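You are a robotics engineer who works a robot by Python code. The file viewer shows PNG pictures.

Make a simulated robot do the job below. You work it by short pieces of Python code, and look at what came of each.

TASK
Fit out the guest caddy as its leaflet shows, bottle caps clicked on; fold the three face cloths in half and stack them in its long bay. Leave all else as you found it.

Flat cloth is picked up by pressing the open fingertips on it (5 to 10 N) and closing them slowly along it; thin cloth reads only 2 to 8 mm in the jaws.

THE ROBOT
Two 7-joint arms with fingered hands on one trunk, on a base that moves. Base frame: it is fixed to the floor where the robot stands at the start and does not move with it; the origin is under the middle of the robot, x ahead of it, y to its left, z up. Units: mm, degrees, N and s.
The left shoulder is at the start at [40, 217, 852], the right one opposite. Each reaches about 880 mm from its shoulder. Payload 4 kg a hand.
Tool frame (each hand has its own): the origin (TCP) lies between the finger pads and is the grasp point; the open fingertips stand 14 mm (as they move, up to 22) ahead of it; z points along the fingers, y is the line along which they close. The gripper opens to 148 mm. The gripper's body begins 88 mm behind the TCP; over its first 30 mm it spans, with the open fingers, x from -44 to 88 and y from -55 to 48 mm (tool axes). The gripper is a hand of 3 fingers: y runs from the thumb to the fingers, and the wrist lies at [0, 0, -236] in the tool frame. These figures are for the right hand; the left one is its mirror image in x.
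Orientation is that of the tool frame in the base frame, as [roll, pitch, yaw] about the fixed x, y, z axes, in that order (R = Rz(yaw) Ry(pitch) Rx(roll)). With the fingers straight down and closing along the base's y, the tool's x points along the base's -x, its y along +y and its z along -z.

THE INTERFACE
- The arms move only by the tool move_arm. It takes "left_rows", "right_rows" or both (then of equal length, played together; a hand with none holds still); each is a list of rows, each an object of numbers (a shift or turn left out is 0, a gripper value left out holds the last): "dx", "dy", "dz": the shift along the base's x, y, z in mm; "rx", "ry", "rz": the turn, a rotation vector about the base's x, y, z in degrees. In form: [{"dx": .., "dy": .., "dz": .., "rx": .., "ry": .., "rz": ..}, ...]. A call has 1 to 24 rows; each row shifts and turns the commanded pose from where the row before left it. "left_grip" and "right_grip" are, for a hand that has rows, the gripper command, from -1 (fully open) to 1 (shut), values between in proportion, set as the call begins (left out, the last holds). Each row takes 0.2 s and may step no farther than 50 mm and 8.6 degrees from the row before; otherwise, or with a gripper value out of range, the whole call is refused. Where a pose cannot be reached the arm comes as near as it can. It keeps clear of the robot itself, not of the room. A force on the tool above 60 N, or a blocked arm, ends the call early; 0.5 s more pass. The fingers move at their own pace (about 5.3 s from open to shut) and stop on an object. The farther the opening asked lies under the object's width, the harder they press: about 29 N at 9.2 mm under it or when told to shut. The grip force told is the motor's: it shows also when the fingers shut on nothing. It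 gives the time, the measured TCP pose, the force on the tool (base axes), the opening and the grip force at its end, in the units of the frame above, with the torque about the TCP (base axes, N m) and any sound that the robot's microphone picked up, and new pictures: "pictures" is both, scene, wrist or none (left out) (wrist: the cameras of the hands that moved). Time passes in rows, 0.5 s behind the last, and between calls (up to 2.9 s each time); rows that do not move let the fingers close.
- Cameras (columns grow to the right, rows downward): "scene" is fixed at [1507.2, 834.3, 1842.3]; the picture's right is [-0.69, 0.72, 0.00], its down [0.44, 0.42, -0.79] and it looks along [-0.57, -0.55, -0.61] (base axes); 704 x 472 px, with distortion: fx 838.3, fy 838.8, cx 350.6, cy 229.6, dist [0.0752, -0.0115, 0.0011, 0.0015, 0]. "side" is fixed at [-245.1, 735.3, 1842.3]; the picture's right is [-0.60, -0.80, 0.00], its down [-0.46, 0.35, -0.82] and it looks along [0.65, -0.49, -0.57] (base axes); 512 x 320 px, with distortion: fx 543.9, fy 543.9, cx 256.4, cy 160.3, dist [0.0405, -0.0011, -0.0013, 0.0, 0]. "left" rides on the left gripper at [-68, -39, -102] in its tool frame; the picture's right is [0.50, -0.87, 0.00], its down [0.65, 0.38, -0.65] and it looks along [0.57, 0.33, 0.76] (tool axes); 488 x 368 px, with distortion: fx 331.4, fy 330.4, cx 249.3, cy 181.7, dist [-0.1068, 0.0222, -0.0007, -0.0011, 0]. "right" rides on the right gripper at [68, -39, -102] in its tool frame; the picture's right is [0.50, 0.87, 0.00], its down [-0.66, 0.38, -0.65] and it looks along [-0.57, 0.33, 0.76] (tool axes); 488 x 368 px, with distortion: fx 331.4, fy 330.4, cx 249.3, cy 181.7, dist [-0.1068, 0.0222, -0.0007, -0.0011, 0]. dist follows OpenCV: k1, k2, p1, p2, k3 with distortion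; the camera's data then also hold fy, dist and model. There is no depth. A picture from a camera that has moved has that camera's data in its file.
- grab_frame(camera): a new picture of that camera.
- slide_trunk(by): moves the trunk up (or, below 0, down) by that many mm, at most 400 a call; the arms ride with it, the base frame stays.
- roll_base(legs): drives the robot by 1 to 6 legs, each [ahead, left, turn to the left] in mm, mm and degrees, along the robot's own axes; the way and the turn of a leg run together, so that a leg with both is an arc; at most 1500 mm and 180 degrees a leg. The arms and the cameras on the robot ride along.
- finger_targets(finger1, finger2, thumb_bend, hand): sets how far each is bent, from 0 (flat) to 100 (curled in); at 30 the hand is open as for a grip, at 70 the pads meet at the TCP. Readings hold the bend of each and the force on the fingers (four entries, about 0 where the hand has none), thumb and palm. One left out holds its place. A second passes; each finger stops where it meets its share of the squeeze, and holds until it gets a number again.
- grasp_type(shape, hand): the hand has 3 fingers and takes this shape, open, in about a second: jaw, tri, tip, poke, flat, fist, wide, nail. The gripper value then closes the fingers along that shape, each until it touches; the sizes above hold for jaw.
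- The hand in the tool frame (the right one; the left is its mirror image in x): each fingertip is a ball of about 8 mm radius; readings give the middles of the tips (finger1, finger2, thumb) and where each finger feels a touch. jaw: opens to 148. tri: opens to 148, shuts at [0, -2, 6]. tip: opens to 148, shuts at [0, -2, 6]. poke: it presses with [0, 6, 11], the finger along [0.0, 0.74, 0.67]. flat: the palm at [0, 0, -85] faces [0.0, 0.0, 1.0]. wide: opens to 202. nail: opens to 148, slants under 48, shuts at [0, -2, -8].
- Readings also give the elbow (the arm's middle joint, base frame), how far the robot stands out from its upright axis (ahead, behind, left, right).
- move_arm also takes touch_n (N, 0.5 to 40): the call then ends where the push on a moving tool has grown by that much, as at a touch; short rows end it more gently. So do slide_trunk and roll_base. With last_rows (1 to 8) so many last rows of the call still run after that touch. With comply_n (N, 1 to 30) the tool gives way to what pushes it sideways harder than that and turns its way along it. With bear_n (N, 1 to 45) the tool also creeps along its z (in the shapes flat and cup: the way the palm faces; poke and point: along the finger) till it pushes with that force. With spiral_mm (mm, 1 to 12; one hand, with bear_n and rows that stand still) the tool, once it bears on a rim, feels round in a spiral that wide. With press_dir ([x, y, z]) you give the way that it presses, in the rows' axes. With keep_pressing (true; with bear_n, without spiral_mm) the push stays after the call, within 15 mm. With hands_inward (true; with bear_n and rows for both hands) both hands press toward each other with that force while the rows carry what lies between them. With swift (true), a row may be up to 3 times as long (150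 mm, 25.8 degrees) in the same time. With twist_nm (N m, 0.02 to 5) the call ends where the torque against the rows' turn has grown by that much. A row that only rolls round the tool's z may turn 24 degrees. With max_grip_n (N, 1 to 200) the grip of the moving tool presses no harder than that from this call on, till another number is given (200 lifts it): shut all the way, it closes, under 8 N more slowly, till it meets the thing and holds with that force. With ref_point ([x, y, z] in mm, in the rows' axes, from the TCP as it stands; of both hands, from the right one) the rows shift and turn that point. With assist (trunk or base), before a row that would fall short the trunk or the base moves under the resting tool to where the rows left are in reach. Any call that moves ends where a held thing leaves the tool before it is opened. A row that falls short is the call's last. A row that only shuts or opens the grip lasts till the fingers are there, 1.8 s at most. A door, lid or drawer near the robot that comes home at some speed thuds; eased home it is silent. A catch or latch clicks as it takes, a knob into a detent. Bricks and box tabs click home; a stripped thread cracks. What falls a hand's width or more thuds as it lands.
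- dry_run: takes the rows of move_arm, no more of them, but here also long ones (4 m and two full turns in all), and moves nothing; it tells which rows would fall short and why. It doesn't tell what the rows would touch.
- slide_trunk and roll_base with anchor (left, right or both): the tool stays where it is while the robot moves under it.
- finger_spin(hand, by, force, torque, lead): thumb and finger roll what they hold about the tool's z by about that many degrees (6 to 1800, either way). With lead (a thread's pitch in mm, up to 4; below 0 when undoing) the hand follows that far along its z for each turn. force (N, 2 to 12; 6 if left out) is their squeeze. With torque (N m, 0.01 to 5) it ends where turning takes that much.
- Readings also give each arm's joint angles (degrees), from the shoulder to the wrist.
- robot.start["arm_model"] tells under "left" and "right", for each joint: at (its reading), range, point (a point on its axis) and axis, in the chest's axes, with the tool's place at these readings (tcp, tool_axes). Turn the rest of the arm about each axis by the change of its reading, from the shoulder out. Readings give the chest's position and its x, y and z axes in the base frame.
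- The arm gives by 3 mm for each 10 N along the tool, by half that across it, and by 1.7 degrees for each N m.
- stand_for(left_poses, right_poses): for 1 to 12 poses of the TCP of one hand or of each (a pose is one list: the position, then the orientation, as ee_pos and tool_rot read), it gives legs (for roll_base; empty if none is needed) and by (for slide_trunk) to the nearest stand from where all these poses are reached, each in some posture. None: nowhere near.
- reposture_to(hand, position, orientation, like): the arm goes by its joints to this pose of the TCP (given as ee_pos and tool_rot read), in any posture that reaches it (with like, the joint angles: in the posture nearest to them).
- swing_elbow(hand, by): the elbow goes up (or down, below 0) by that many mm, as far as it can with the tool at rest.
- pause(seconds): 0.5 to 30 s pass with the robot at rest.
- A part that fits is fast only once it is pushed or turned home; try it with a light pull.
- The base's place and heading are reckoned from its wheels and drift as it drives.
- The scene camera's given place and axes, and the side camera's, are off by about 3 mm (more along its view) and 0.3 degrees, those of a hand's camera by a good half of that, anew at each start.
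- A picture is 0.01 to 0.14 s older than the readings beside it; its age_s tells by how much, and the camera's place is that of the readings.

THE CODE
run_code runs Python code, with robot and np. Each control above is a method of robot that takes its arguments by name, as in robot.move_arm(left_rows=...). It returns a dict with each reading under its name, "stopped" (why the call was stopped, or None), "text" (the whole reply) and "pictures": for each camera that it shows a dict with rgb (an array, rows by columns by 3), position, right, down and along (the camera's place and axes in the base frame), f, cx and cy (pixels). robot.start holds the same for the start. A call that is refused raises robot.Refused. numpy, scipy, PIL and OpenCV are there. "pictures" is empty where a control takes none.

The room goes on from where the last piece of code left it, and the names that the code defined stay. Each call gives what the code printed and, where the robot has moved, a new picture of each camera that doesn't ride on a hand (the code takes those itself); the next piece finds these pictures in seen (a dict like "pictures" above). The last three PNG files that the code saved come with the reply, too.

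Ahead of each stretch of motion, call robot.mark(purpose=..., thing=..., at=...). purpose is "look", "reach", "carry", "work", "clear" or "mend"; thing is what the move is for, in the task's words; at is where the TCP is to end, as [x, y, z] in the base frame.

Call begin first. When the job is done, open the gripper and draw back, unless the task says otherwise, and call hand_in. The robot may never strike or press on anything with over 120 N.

Request:
begin()

```text
The code runs in /workdir/runs/start0.
time_s: 0.0
left_ee_pos: [282.6, 135.9, 965.9]
left_tool_rot: [-179.8, -0.1, -179.9]
left_ft_force: [0.0, 0.0, 0.0]
left_ft_torque: [0.0, 0.0, 0.0]
left_gripper_width: 148.0
left_grip_force: 0.2
left_shape: jaw
left_bend: [30.0, 30.0, 30.0]
left_finger forces: [0.1, 0.0, 0.0, 0.0, 0.0, 0.0]
left_fingertips: [[-70.7, 40.4, 5.1], [71.1, 40.7, 5.9], [-0.4, -81.6, 5.7]]
left_joint angles: [134.7, 32.7, -74.4, 108.1, -94.1, 142.2, -54.7]
left_elbow: [264.0, 389.0, 1085.0]
right_ee_pos: [297.1, -99.7, 1007.2]
right_tool_rot: [-180.0, 0.0, -180.0]
right_ft_force: [0.0, 0.0, 0.0]
right_ft_torque: [0.0, 0.0, 0.0]
right_gripper_width: 148.0
right_grip_force: 0.1
right_shape: jaw
right_bend: [30.0, 30.0, 30.0]
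right_finger forces: [0.0, 0.0, 0.0, 0.1, 0.0, 0.0]
right_fingertips: [[70.6, 41.4, 5.5], [-70.8, 41.0, 5.8], [-0.3, -82.9, 6.5]]
right_joint angles: [148.2, 26.0, -91.6, 95.5, -163.7, -135.1, 37.9]
right_elbow: [220.0, -350.0, 1141.9]
trunk travel left (down, up): [-23.0, 483.0]
robot x, y, heading: [0.7, 1.5, 0.1]
stands out: [380.0, 280.0, 460.0, 410.0]
chest position: [2.8, 0.2, 851.6]
chest axes: [[1.0, 0.0, -0.0033], [0.0, 1.0, -0.0002], [0.0033, 0.0002, 1.0]]
at 0 s; pictures: scene, side
```

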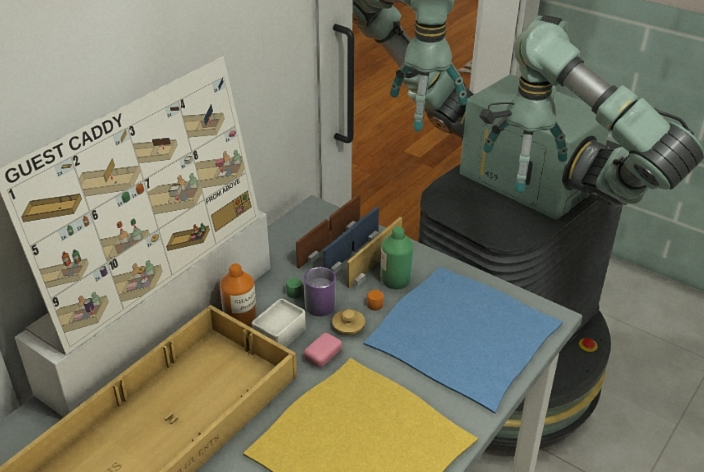

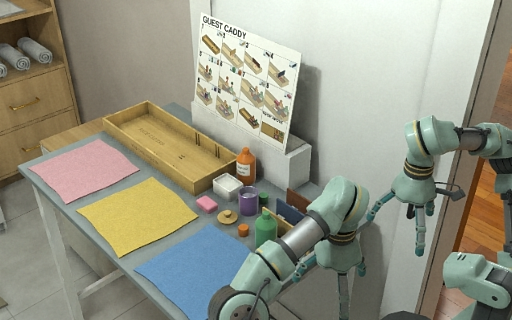

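```python
import numpy as np, cv2, os, json
from PIL import Image
print(os.getcwd())
print(robot.start.keys())
for k,v in robot.start.items():
    if k not in('pictures','text'): print(k, v)
P=robot.start['pictures']
for k,v in P.items():
    print(k,{a:(b if a!='rgb' else b.shape) for a,b in v.items()})
def save(img,name,scale=1,crop=None):
    a=np.asarray(img)
    if crop: a=a[crop[1]:crop[3],crop[0]:crop[2]]
    a=cv2.resize(a,None,fx=scale,fy=scale,interpolation=cv2.INTER_CUBIC)
    Image.fromarray(a).save(name)
save(P['scene']['rgb'],'a.png',4,(0,50,280,370))
save(P['scene']['rgb'],'b.png',4,(190,180,450,390))
save(P['side']['rgb'],'c.png',3)
```

```text
/workdir/runs/start0
dict_keys(['stopped', 'text', 'time_s', 'left_ee_pos', 'left_tool_rot', 'left_ft_force', 'left_ft_torque', 'left_gripper_width', 'left_grip_force', 'left_shape', 'left_bend', 'left_finger forces', 'left_fingertips', 'left_joint angles', 'left_elbow', 'right_ee_pos', 'right_tool_rot', 'right_ft_force', 'right_ft_torque', 'right_gripper_width', 'right_grip_force', 'right_shape', 'right_bend', 'right_finger forces', 'right_fingertips', 'right_joint angles', 'right_elbow', 'trunk travel left (down, up)', 'robot x, y, heading', 'stands out', 'chest position', 'chest axes', 'pictures', 'arm_model'])
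stopped None
time_s 0.0
left_ee_pos [282.6, 135.9, 965.9]
left_tool_rot [-179.8, -0.1, -179.9]
left_ft_force [0.0, 0.0, 0.0]
left_ft_torque [0.0, 0.0, 0.0]
left_gripper_width 148.0
left_grip_force 0.2
left_shape jaw
left_bend [30.0, 30.0, 30.0]
left_finger forces [0.1, 0.0, 0.0, 0.0, 0.0, 0.0]
left_fingertips [[-70.7, 40.4, 5.1], [71.1, 40.7, 5.9], [-0.4, -81.6, 5.7]]
left_joint angles [134.7, 32.7, -74.4, 108.1, -94.1, 142.2, -54.7]
left_elbow [264.0, 389.0, 1085.0]
right_ee_pos [297.1, -99.7, 1007.2]
right_tool_rot [-180.0, 0.0, -180.0]
right_ft_force [0.0, 0.0, 0.0]
right_ft_torque [0.0, 0.0, 0.0]
right_gripper_width 148.0
right_grip_force 0.1
right_shape jaw
right_bend [30.0, 30.0, 30.0]
right_finger forces [0.0, 0.0, 0.0, 0.1, 0.0, 0.0]
right_fingertips [[70.6, 41.4, 5.5], [-70.8, 41.0, 5.8], [-0.3, -82.9, 6.5]]
right_joint angles [148.2, 26.0, -91.6, 95.5, -163.7, -135.1, 37.9]
right_elbow [220.0, -350.0, 1141.9]
trunk travel left (down, up) [-23.0, 483.0]
robot x, y, heading [0.7, 1.5, 0.1]
stands out [380.0, 280.0, 460.0, 410.0]
chest position [2.8, 0.2, 851.6]
chest axes [[1.0, 0.0, -0.0033], [0.0, 1.0, -0.0002], [0.0033, 0.0002, 1.0]]
arm_model {'left': {'at': [134.66, 32.67, -74.43, 108.06, -94.08, 142.17, -54.72], 'range': [[-66.0, 170.0], [-23.0, 147.0], [-147.0, 147.0], [2.0, 144.0], [-164.0, 164.0], [-164.0, 164.0], [-172.0, 172.0]], 'point': [[37.2, 146.2, 1.0], [37.2, 216.4, 1.0], [102.6, 275.5, 66.0], [260.6, 389.1, 234.6], [278.0, 313.6, 287.4], [275.3, 136.3, 352.7], [275.5, 136.1, 297.7]], 'axis': [[0.0, -1.0, -0.0002], [-0.7052, -0.0001, 0.709], [-0.5969, -0.5396, -0.5938], [0.7821, -0.2259, -0.5808], [0.0146, 0.9384, -0.3453], [0.4973, 0.7092, 0.4997], [-0.0042, 0.0036, 1.0]], 'slides': [False, False, False, False, False, False, False], 'tcp': [276.3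, 135.5, 117.0], 'tool_axes': [[-1.0, -0.0011, -0.0042], [-0.001, 1.0, -0.0036], [0.0042, -0.0036, -1.0]]}, 'right': {'at': [148.23, 26.02, -91.62, 95.54, -163.74, -135.1, 37.9], 'range': [[-66.0, 170.0], [-23.0, 147.0], [-147.0, 147.0], [2.0, 144.0], [-164.0, 164.0], [-164.0, 164.0], [-172.0, 172.0]], 'point': [[37.2, -146.6, 0.9], [37.2, -216.7, 0.9], [88.8, -264.8, 84.8], [216.7, -350.0, 291.3], [249.9, -277.3, 340.4], [289.1, -100.4, 393.9], [289.4, -100.4, 338.9]], 'axis': [[0.0, -1.0, -0.0002], [0.8519, 0.0001, -0.5237], [0.4706, -0.4388, 0.7655], [-0.8451, 0.0253, 0.534], [0.2071, 0.9364, 0.2834], [0.6866, 0.5322, -0.4953], [0.0062, 0.0012, -1.0]], 'slides': [False, False, False, False, False, False, False], 'tcp': [290.5, -100.2, 158.3], 'tool_axes': [[-1.0, 0.0005, -0.0062], [0.0005, 1.0, 0.0012], [0.0062, 0.0012, -1.0]]}}
scene {'position': array([1507.2,  834.3, 1842.3]), 'right': array([-0.6896,  0.7242,  0.    ]), 'down': array([ 0.4402,  0.4192, -0.794 ]), 'along': array([-0.575 , -0.5475, -0.6079]), 'f': 838.3, 'cx': 350.6, 'cy': 229.6, 'fy': 838.8, 'dist': array([ 0.0752, -0.0115,  0.0011,  0.0015,  0.    ]), 'model': 'radial', 'age_s': 0.043, 'rgb': (472, 704, 3)}
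right {'position': array([ 229. , -139.3, 1109.9]), 'right': array([-0.4993,  0.8664,  0.001 ]), 'down': array([0.6555, 0.3771, 0.6543]), 'along': array([ 0.5665,  0.3274, -0.7563]), 'f': 331.4, 'cx': 249.3, 'cy': 181.7, 'fy': 330.4, 'dist': array([-0.1068,  0.0222, -0.0007, -0.0011,  0.    ]), 'model': 'radial', 'age_s': 0.031, 'rgb': (368, 488, 3)}
left {'position': array([ 350.9,   97.9, 1068.3]), 'right': array([-0.4993, -0.8665,  0.0041]), 'down': array([-0.6544,  0.3802,  0.6537]), 'along': array([-0.5679,  0.3237, -0.7568]), 'f': 331.4, 'cx': 249.3, 'cy': 181.7, 'fy': 330.4, 'dist': array([-0.1068,  0.0222, -0.0007, -0.0011,  0.    ]), 'model': 'radial', 'age_s': 0.055, 'rgb': (368, 488, 3)}
side {'position': array([-245.1,  735.3, 1842.3]), 'right': array([-0.6013, -0.799 ,  0.    ]), 'down': array([-0.4593,  0.3456, -0.8183]), 'along': array([ 0.6539, -0.492 , -0.5748]), 'f': 543.9, 'cx': 256.4, 'cy': 160.3, 'fy': 543.9, 'dist': array([ 0.0405, -0.0011, -0.0013,  0.    ,  0.    ]), 'model': 'radial', 'age_s': 0.024, 'rgb': (320, 512, 3)}
at 0 s; pictures: a.png, b.png, c.png
```

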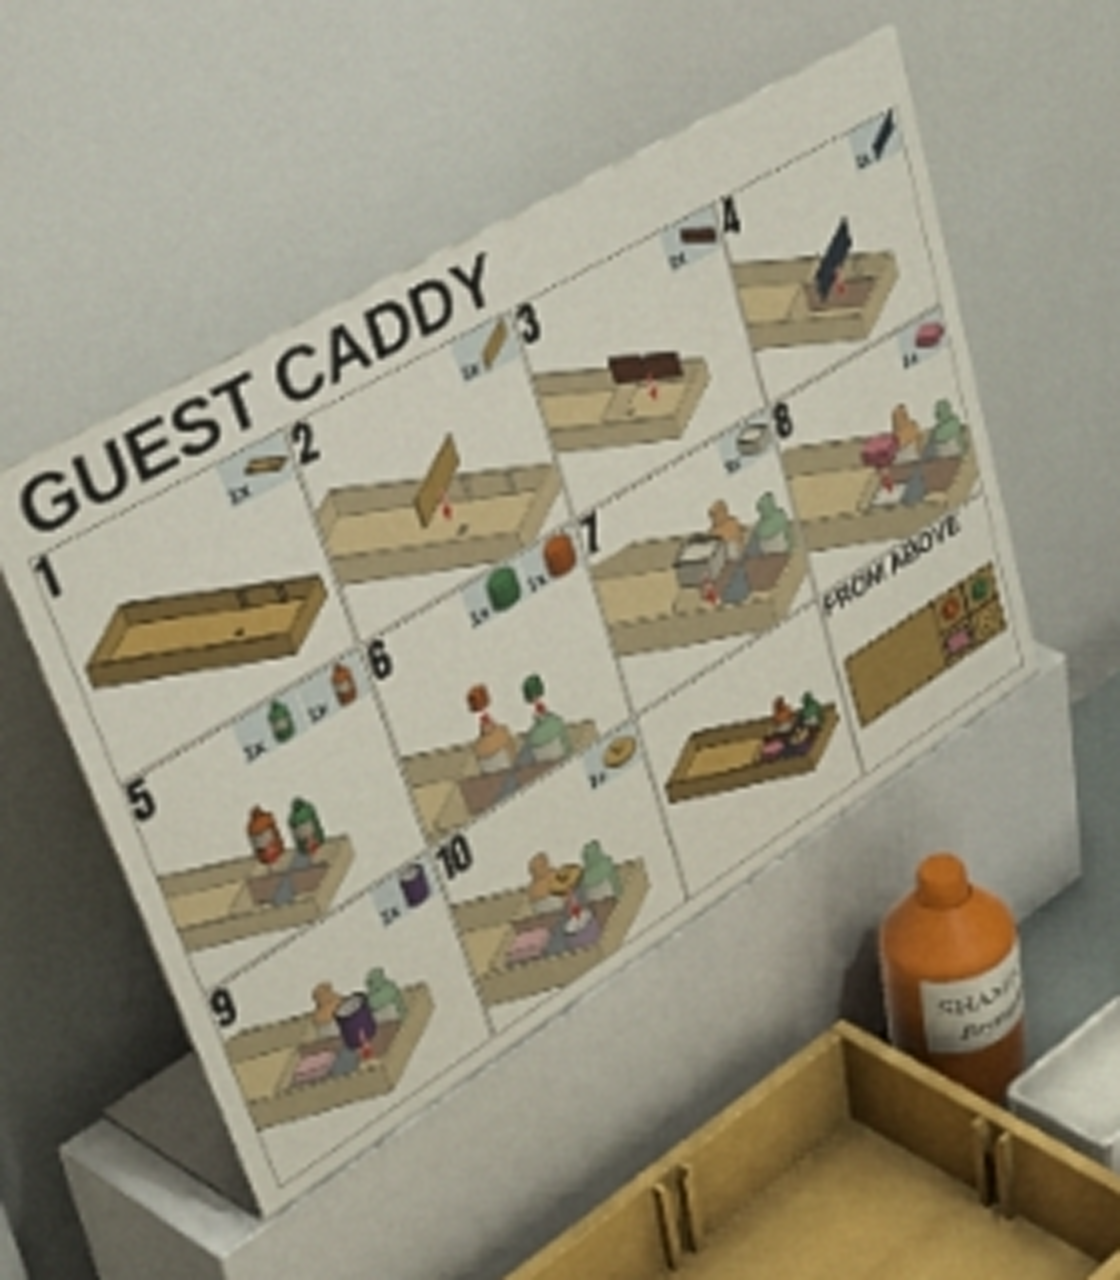

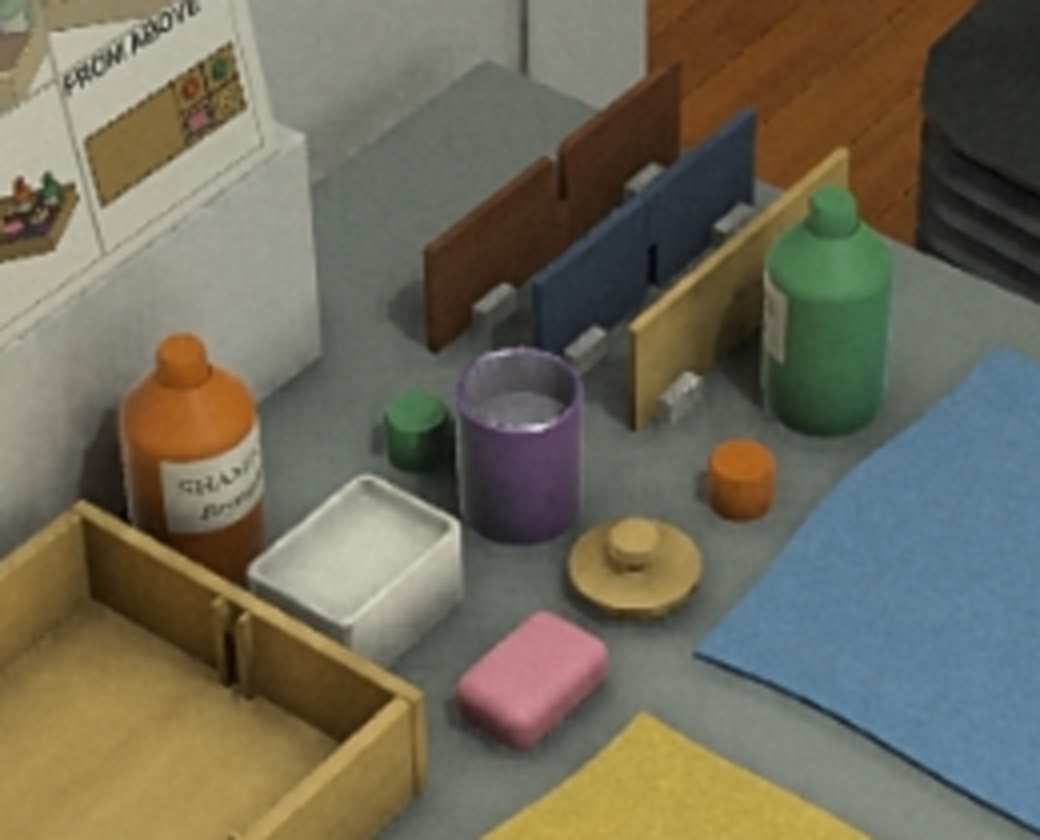

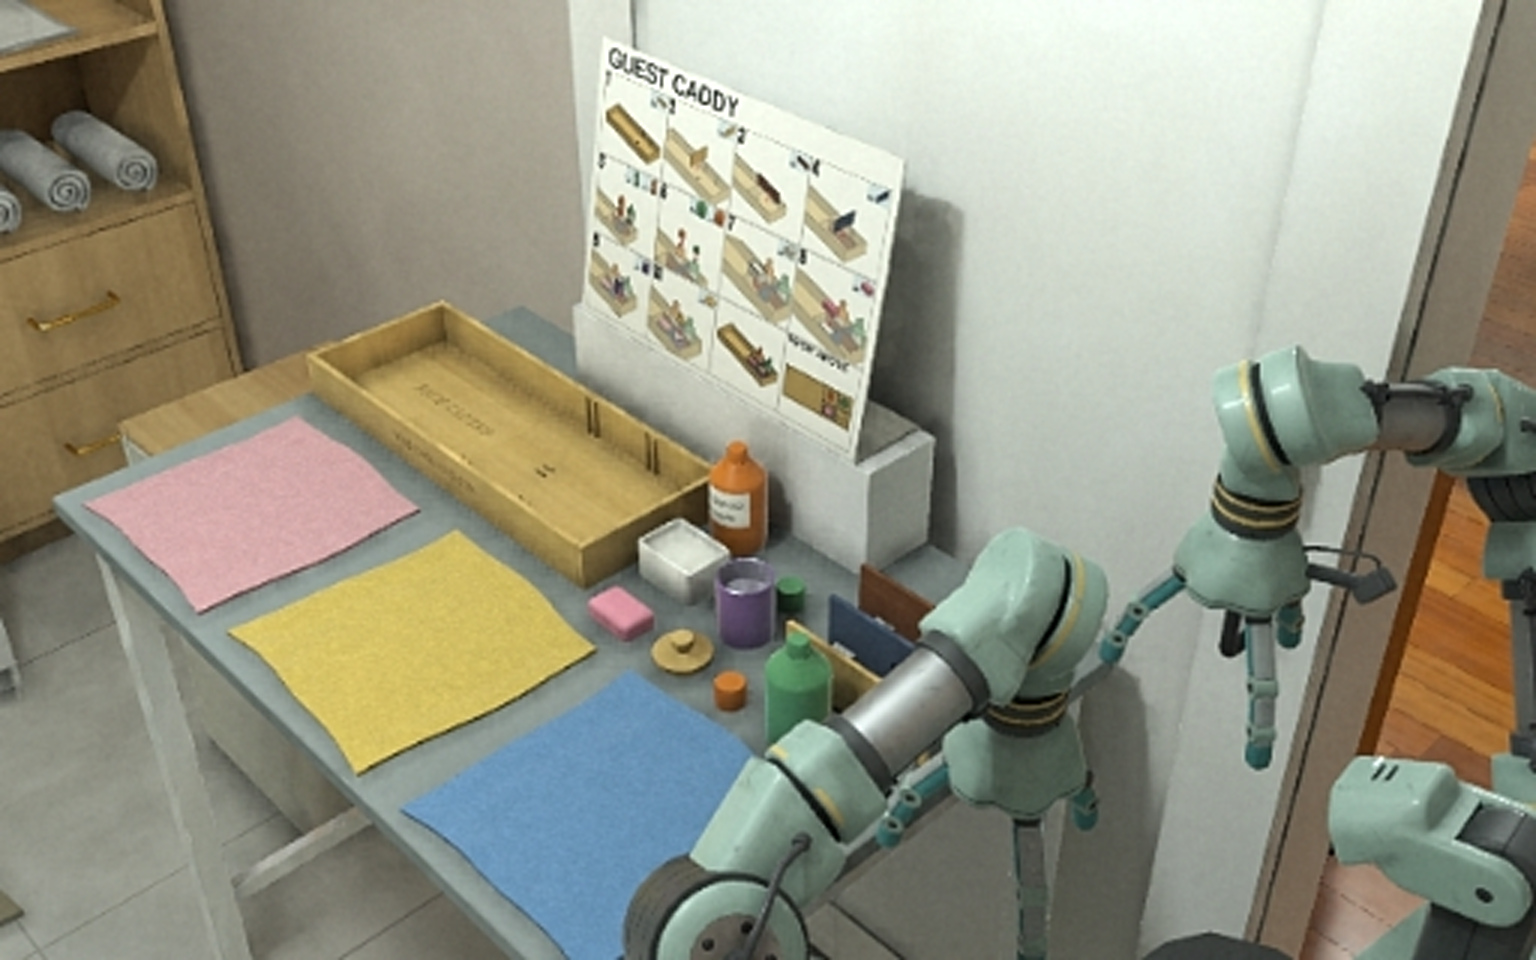

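```python
def K(c): return np.array([[c['f'],0,c['cx']],[0,c.get('fy',c['f']),c['cy']],[0,0,1.]])
def Rc(c): 
    R=np.array([c['right'],c['down'],c['along']],float)
    u,s,vt=np.linalg.svd(R); return u@vt
def ray(c,uv):
    p=cv2.undistortPointsIter(np.array([[uv]],float),K(c),np.array(c['dist'],float),None,None,(cv2.TERM_CRITERIA_COUNT|cv2.TERM_CRITERIA_EPS,50,1e-9))[0,0]
    d=Rc(c).T@np.array([p[0],p[1],1.]); return np.array(c['position'],float),d/np.linalg.norm(d)
def onz(c,uv,z):
    o,d=ray(c,uv); return o+d*(z-o[2])/d[2]
def proj(c,X):
    X=np.atleast_2d(np.array(X,float))
    Xc=(X-np.array(c['position']))@Rc(c).T
    p,_=cv2.projectPoints(Xc,np.zeros(3),np.zeros(3),K(c),np.array(c['dist'],float))
    return p[:,0,:]
def tri(*obs):
    A=np.zeros((3,3));b=np.zeros(3);rs=[]
    for c,uv in obs:
        o,d=ray(c,uv);M=np.eye(3)-np.outer(d,d);A+=M;b+=M@o;rs.append((o,M))
    X=np.linalg.solve(A,b)
    return X.round(1),[round(float(np.linalg.norm(M@(X-o))),1) for o,M in rs]
def avg(cam,n=8):
    fs=[robot.grab_frame(camera=cam)['pictures'][cam] for i in range(n)]
    c=dict(fs[-1]); c['rgb']=np.mean([f['rgb'].astype(float) for f in fs],0).round().astype(np.uint8); return c
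r=robot.grab_frame(camera='scene'); print(r.keys(), r['text'])
r2=robot.grab_frame(camera='scene')
print(np.abs(r['pictures']['scene']['rgb'].astype(int)-r2['pictures']['scene']['rgb']).mean())
save(P['right']['rgb'],'a.png',2)
save(P['left']['rgb'],'b.png',2)
```

```text
dict_keys(['stopped', 'text', 'taken', 'pictures']) taken
1.6496352561633283
at 0 s; pictures: a.png, b.png
```

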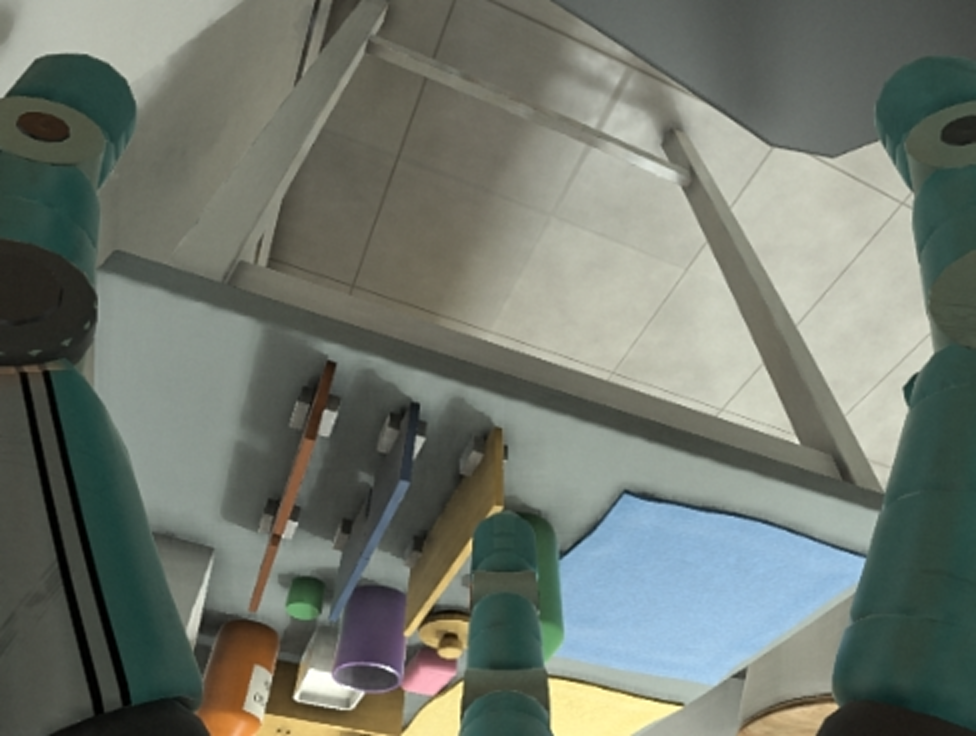

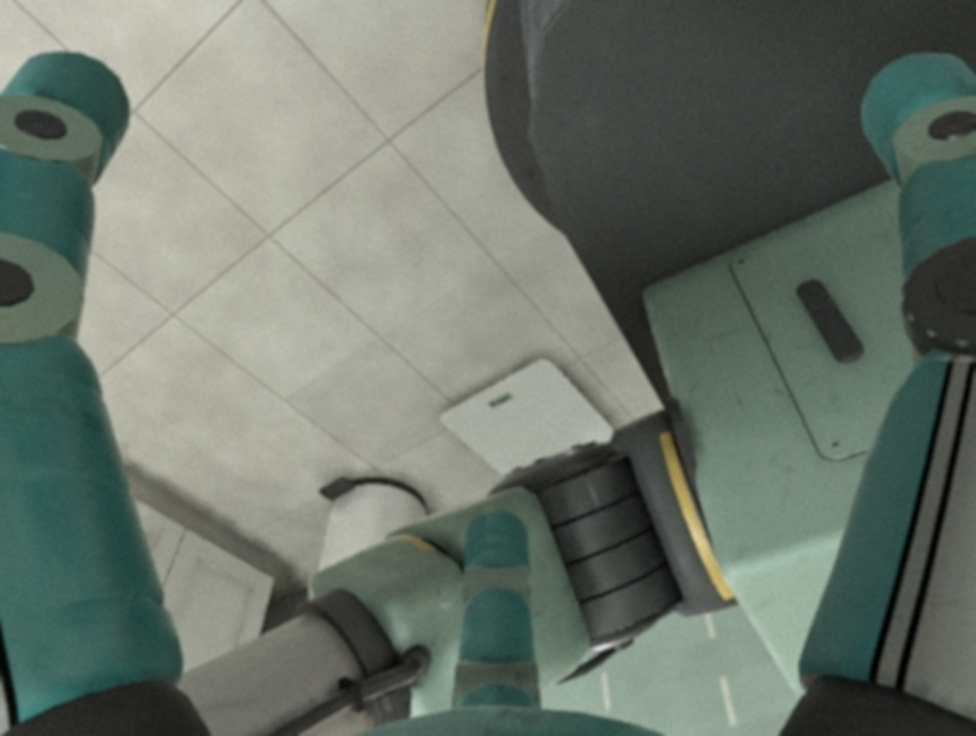

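```python
S0=avg('scene',16); D0=avg('side',16); R0=avg('right',8); L0=avg('left',4)
def grid(c,name,crop,scale,step=10,pts=None):
    a=c['rgb'][crop[1]:crop[3],crop[0]:crop[2]]
    a=cv2.resize(a,None,fx=scale,fy=scale,interpolation=cv2.INTER_CUBIC).copy()
    H,W=a.shape[:2]
    if step:
      for u in range((crop[0]//step+1)*step,crop[2],step):
        x=int(round((u-crop[0]+.5)*scale-.5)); cv2.line(a,(x,0),(x,8),(255,255,0),1); cv2.line(a,(x,H-8),(x,H),(255,255,0),1)
        if u%(2*step)==0: cv2.putText(a,str(u),(x-12,20),0,0.4,(255,0,0),1)
      for v in range((crop[1]//step+1)*step,crop[3],step):
        y=int(round((v-crop[1]+.5)*scale-.5)); cv2.line(a,(0,y),(8,y),(255,255,0),1); cv2.line(a,(W-8,y),(W,y),(255,255,0),1)
        if v%(2*step)==0: cv2.putText(a,str(v),(10,y+4),0,0.4,(255,0,0),1)
    if pts is not None:
        for p in pts:
            x=(p[0]-crop[0]+.5)*scale-.5;y=(p[1]-crop[1]+.5)*scale-.5
            if abs(x)<1e4 and abs(y)<1e4: cv2.circle(a,(int(round(x)),int(round(y))),2,(255,0,0),-1)
    Image.fromarray(a).save(name)
# rectify leaflet
src=np.float32([[0,167],[222.5,56],[258,214],[65.5,353]])
def rect(img,src,W=1600,H=1200):
    M=cv2.getPerspectiveTransform(np.float32(src),np.float32([[0,0],[W,0],[W,H],[0,H]]))
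    return cv2.warpPerspective(img,M,(W,H),flags=cv2.INTER_LANCZOS4)
Image.fromarray(rect(S0['rgb'],[[-3,168],[222.5,56],[259,215],[65.5,353]])).save('a.png')
grid(S0,'b.png',(0,280,320,472),5)
grid(D0,'c.png',(90,90,320,260),7)
```

```text
at 0 s; pictures: a.png, b.png, c.png
```

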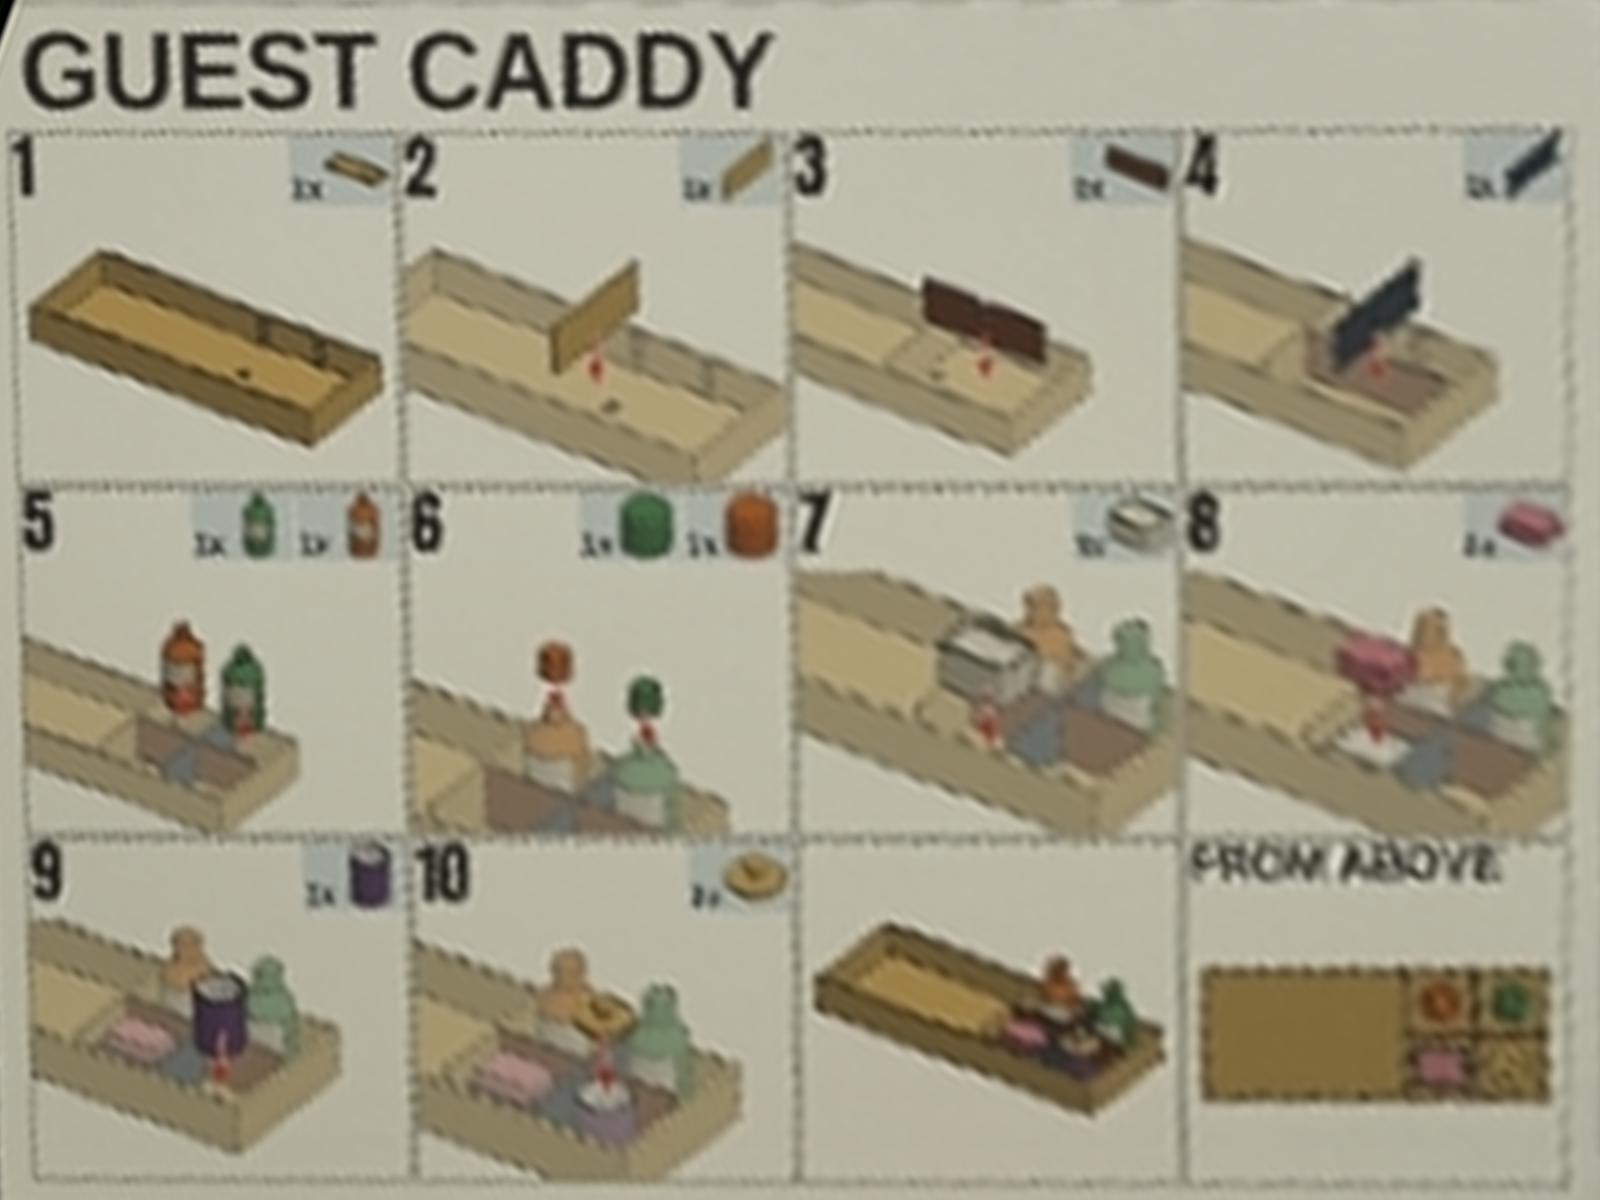

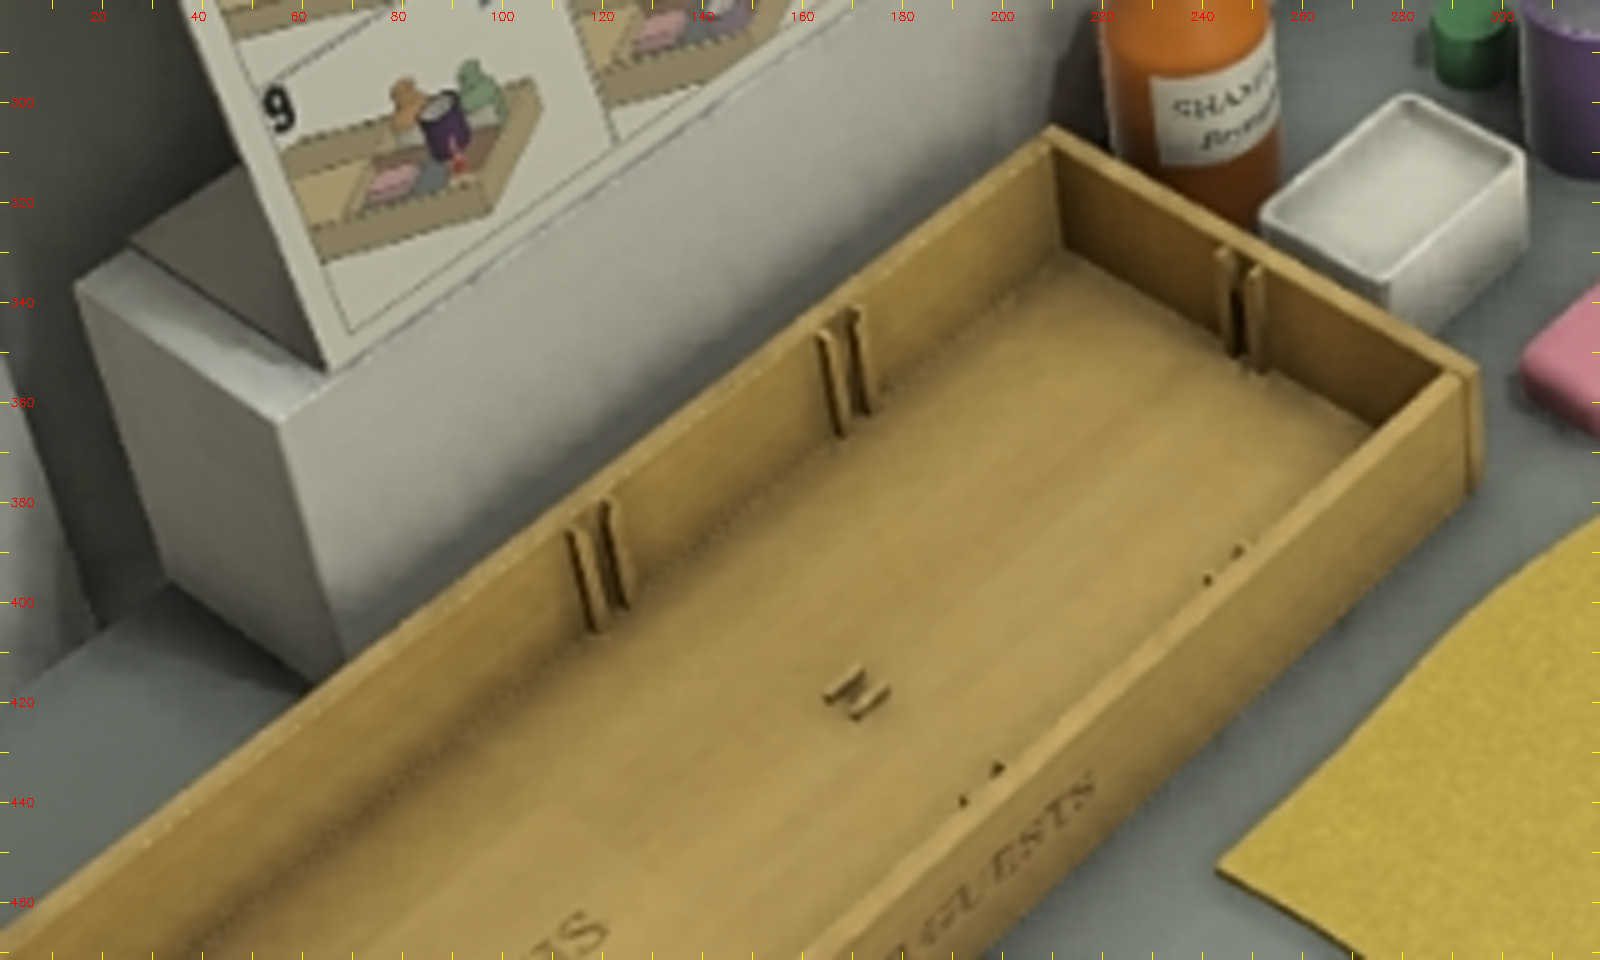

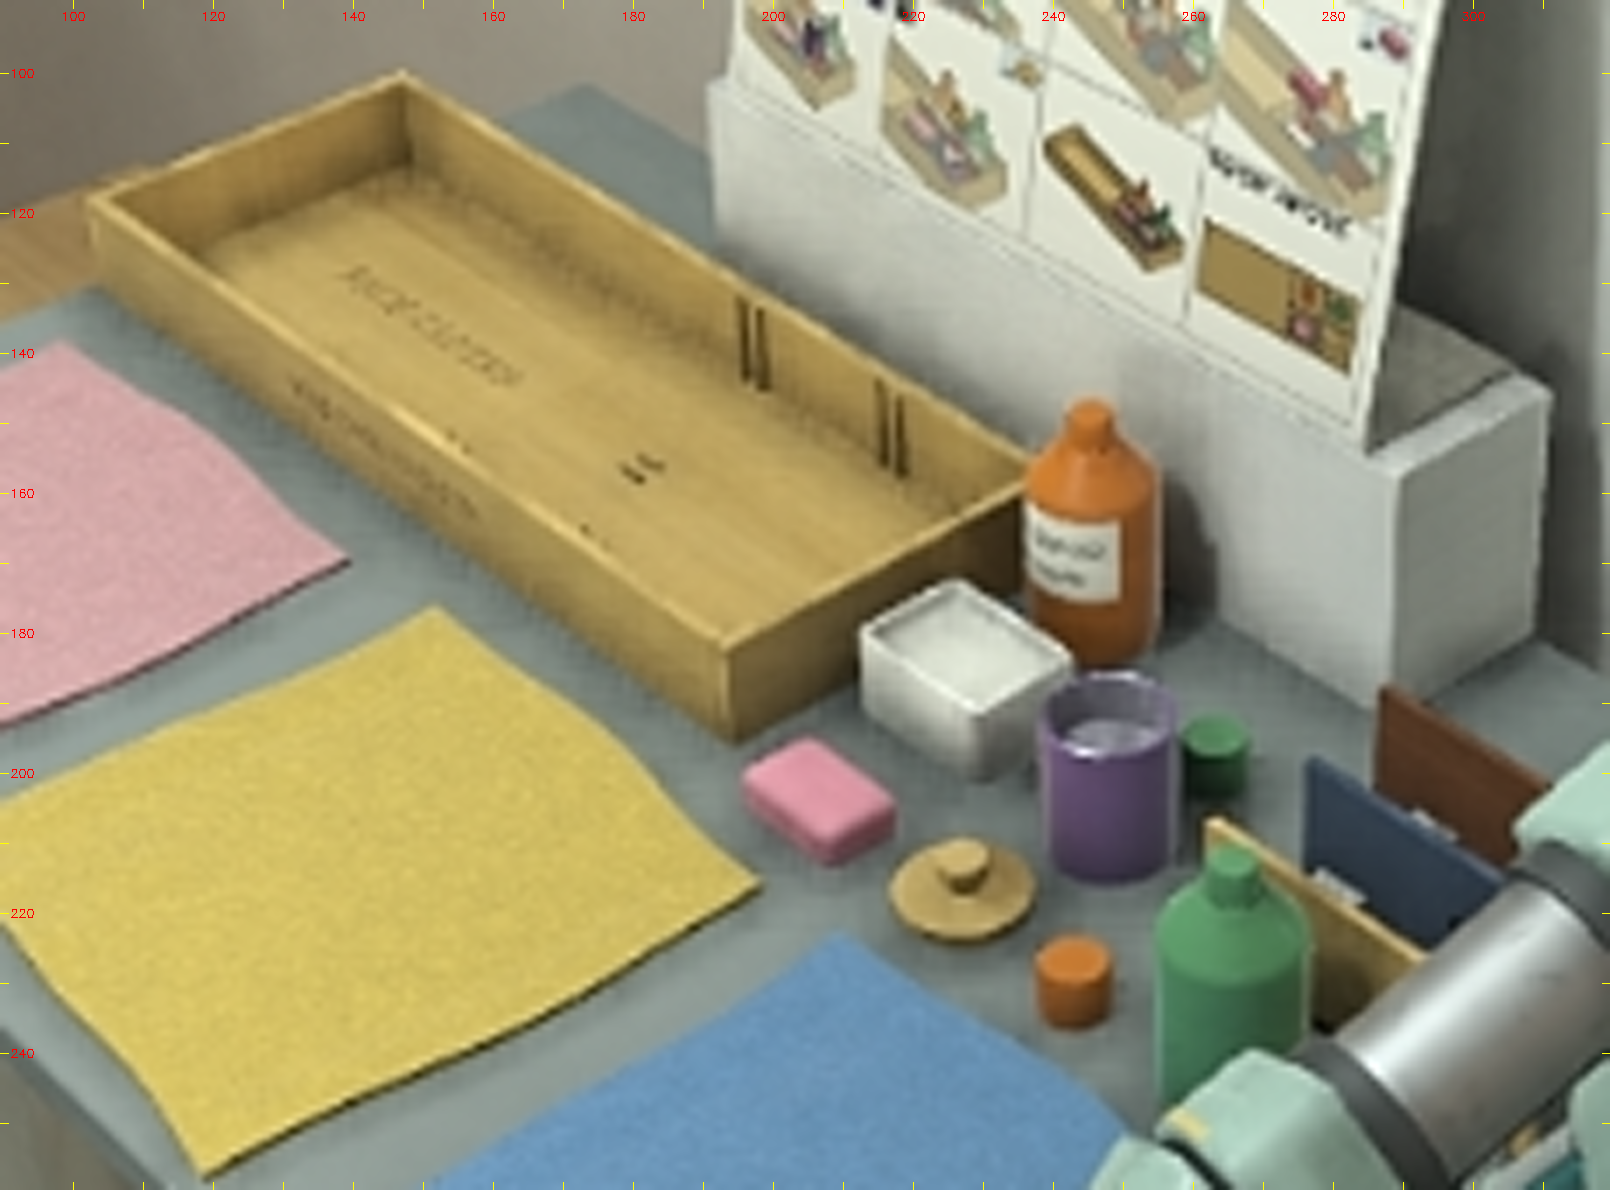

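```python
grid(S0,'a.png',(205,185,425,375),7)
grid(S0,'b.png',(230,250,600,472),4)
grid(R0,'c.png',(80,150,340,368),6)
```

```text
at 0 s; pictures: a.png, b.png, c.png
```

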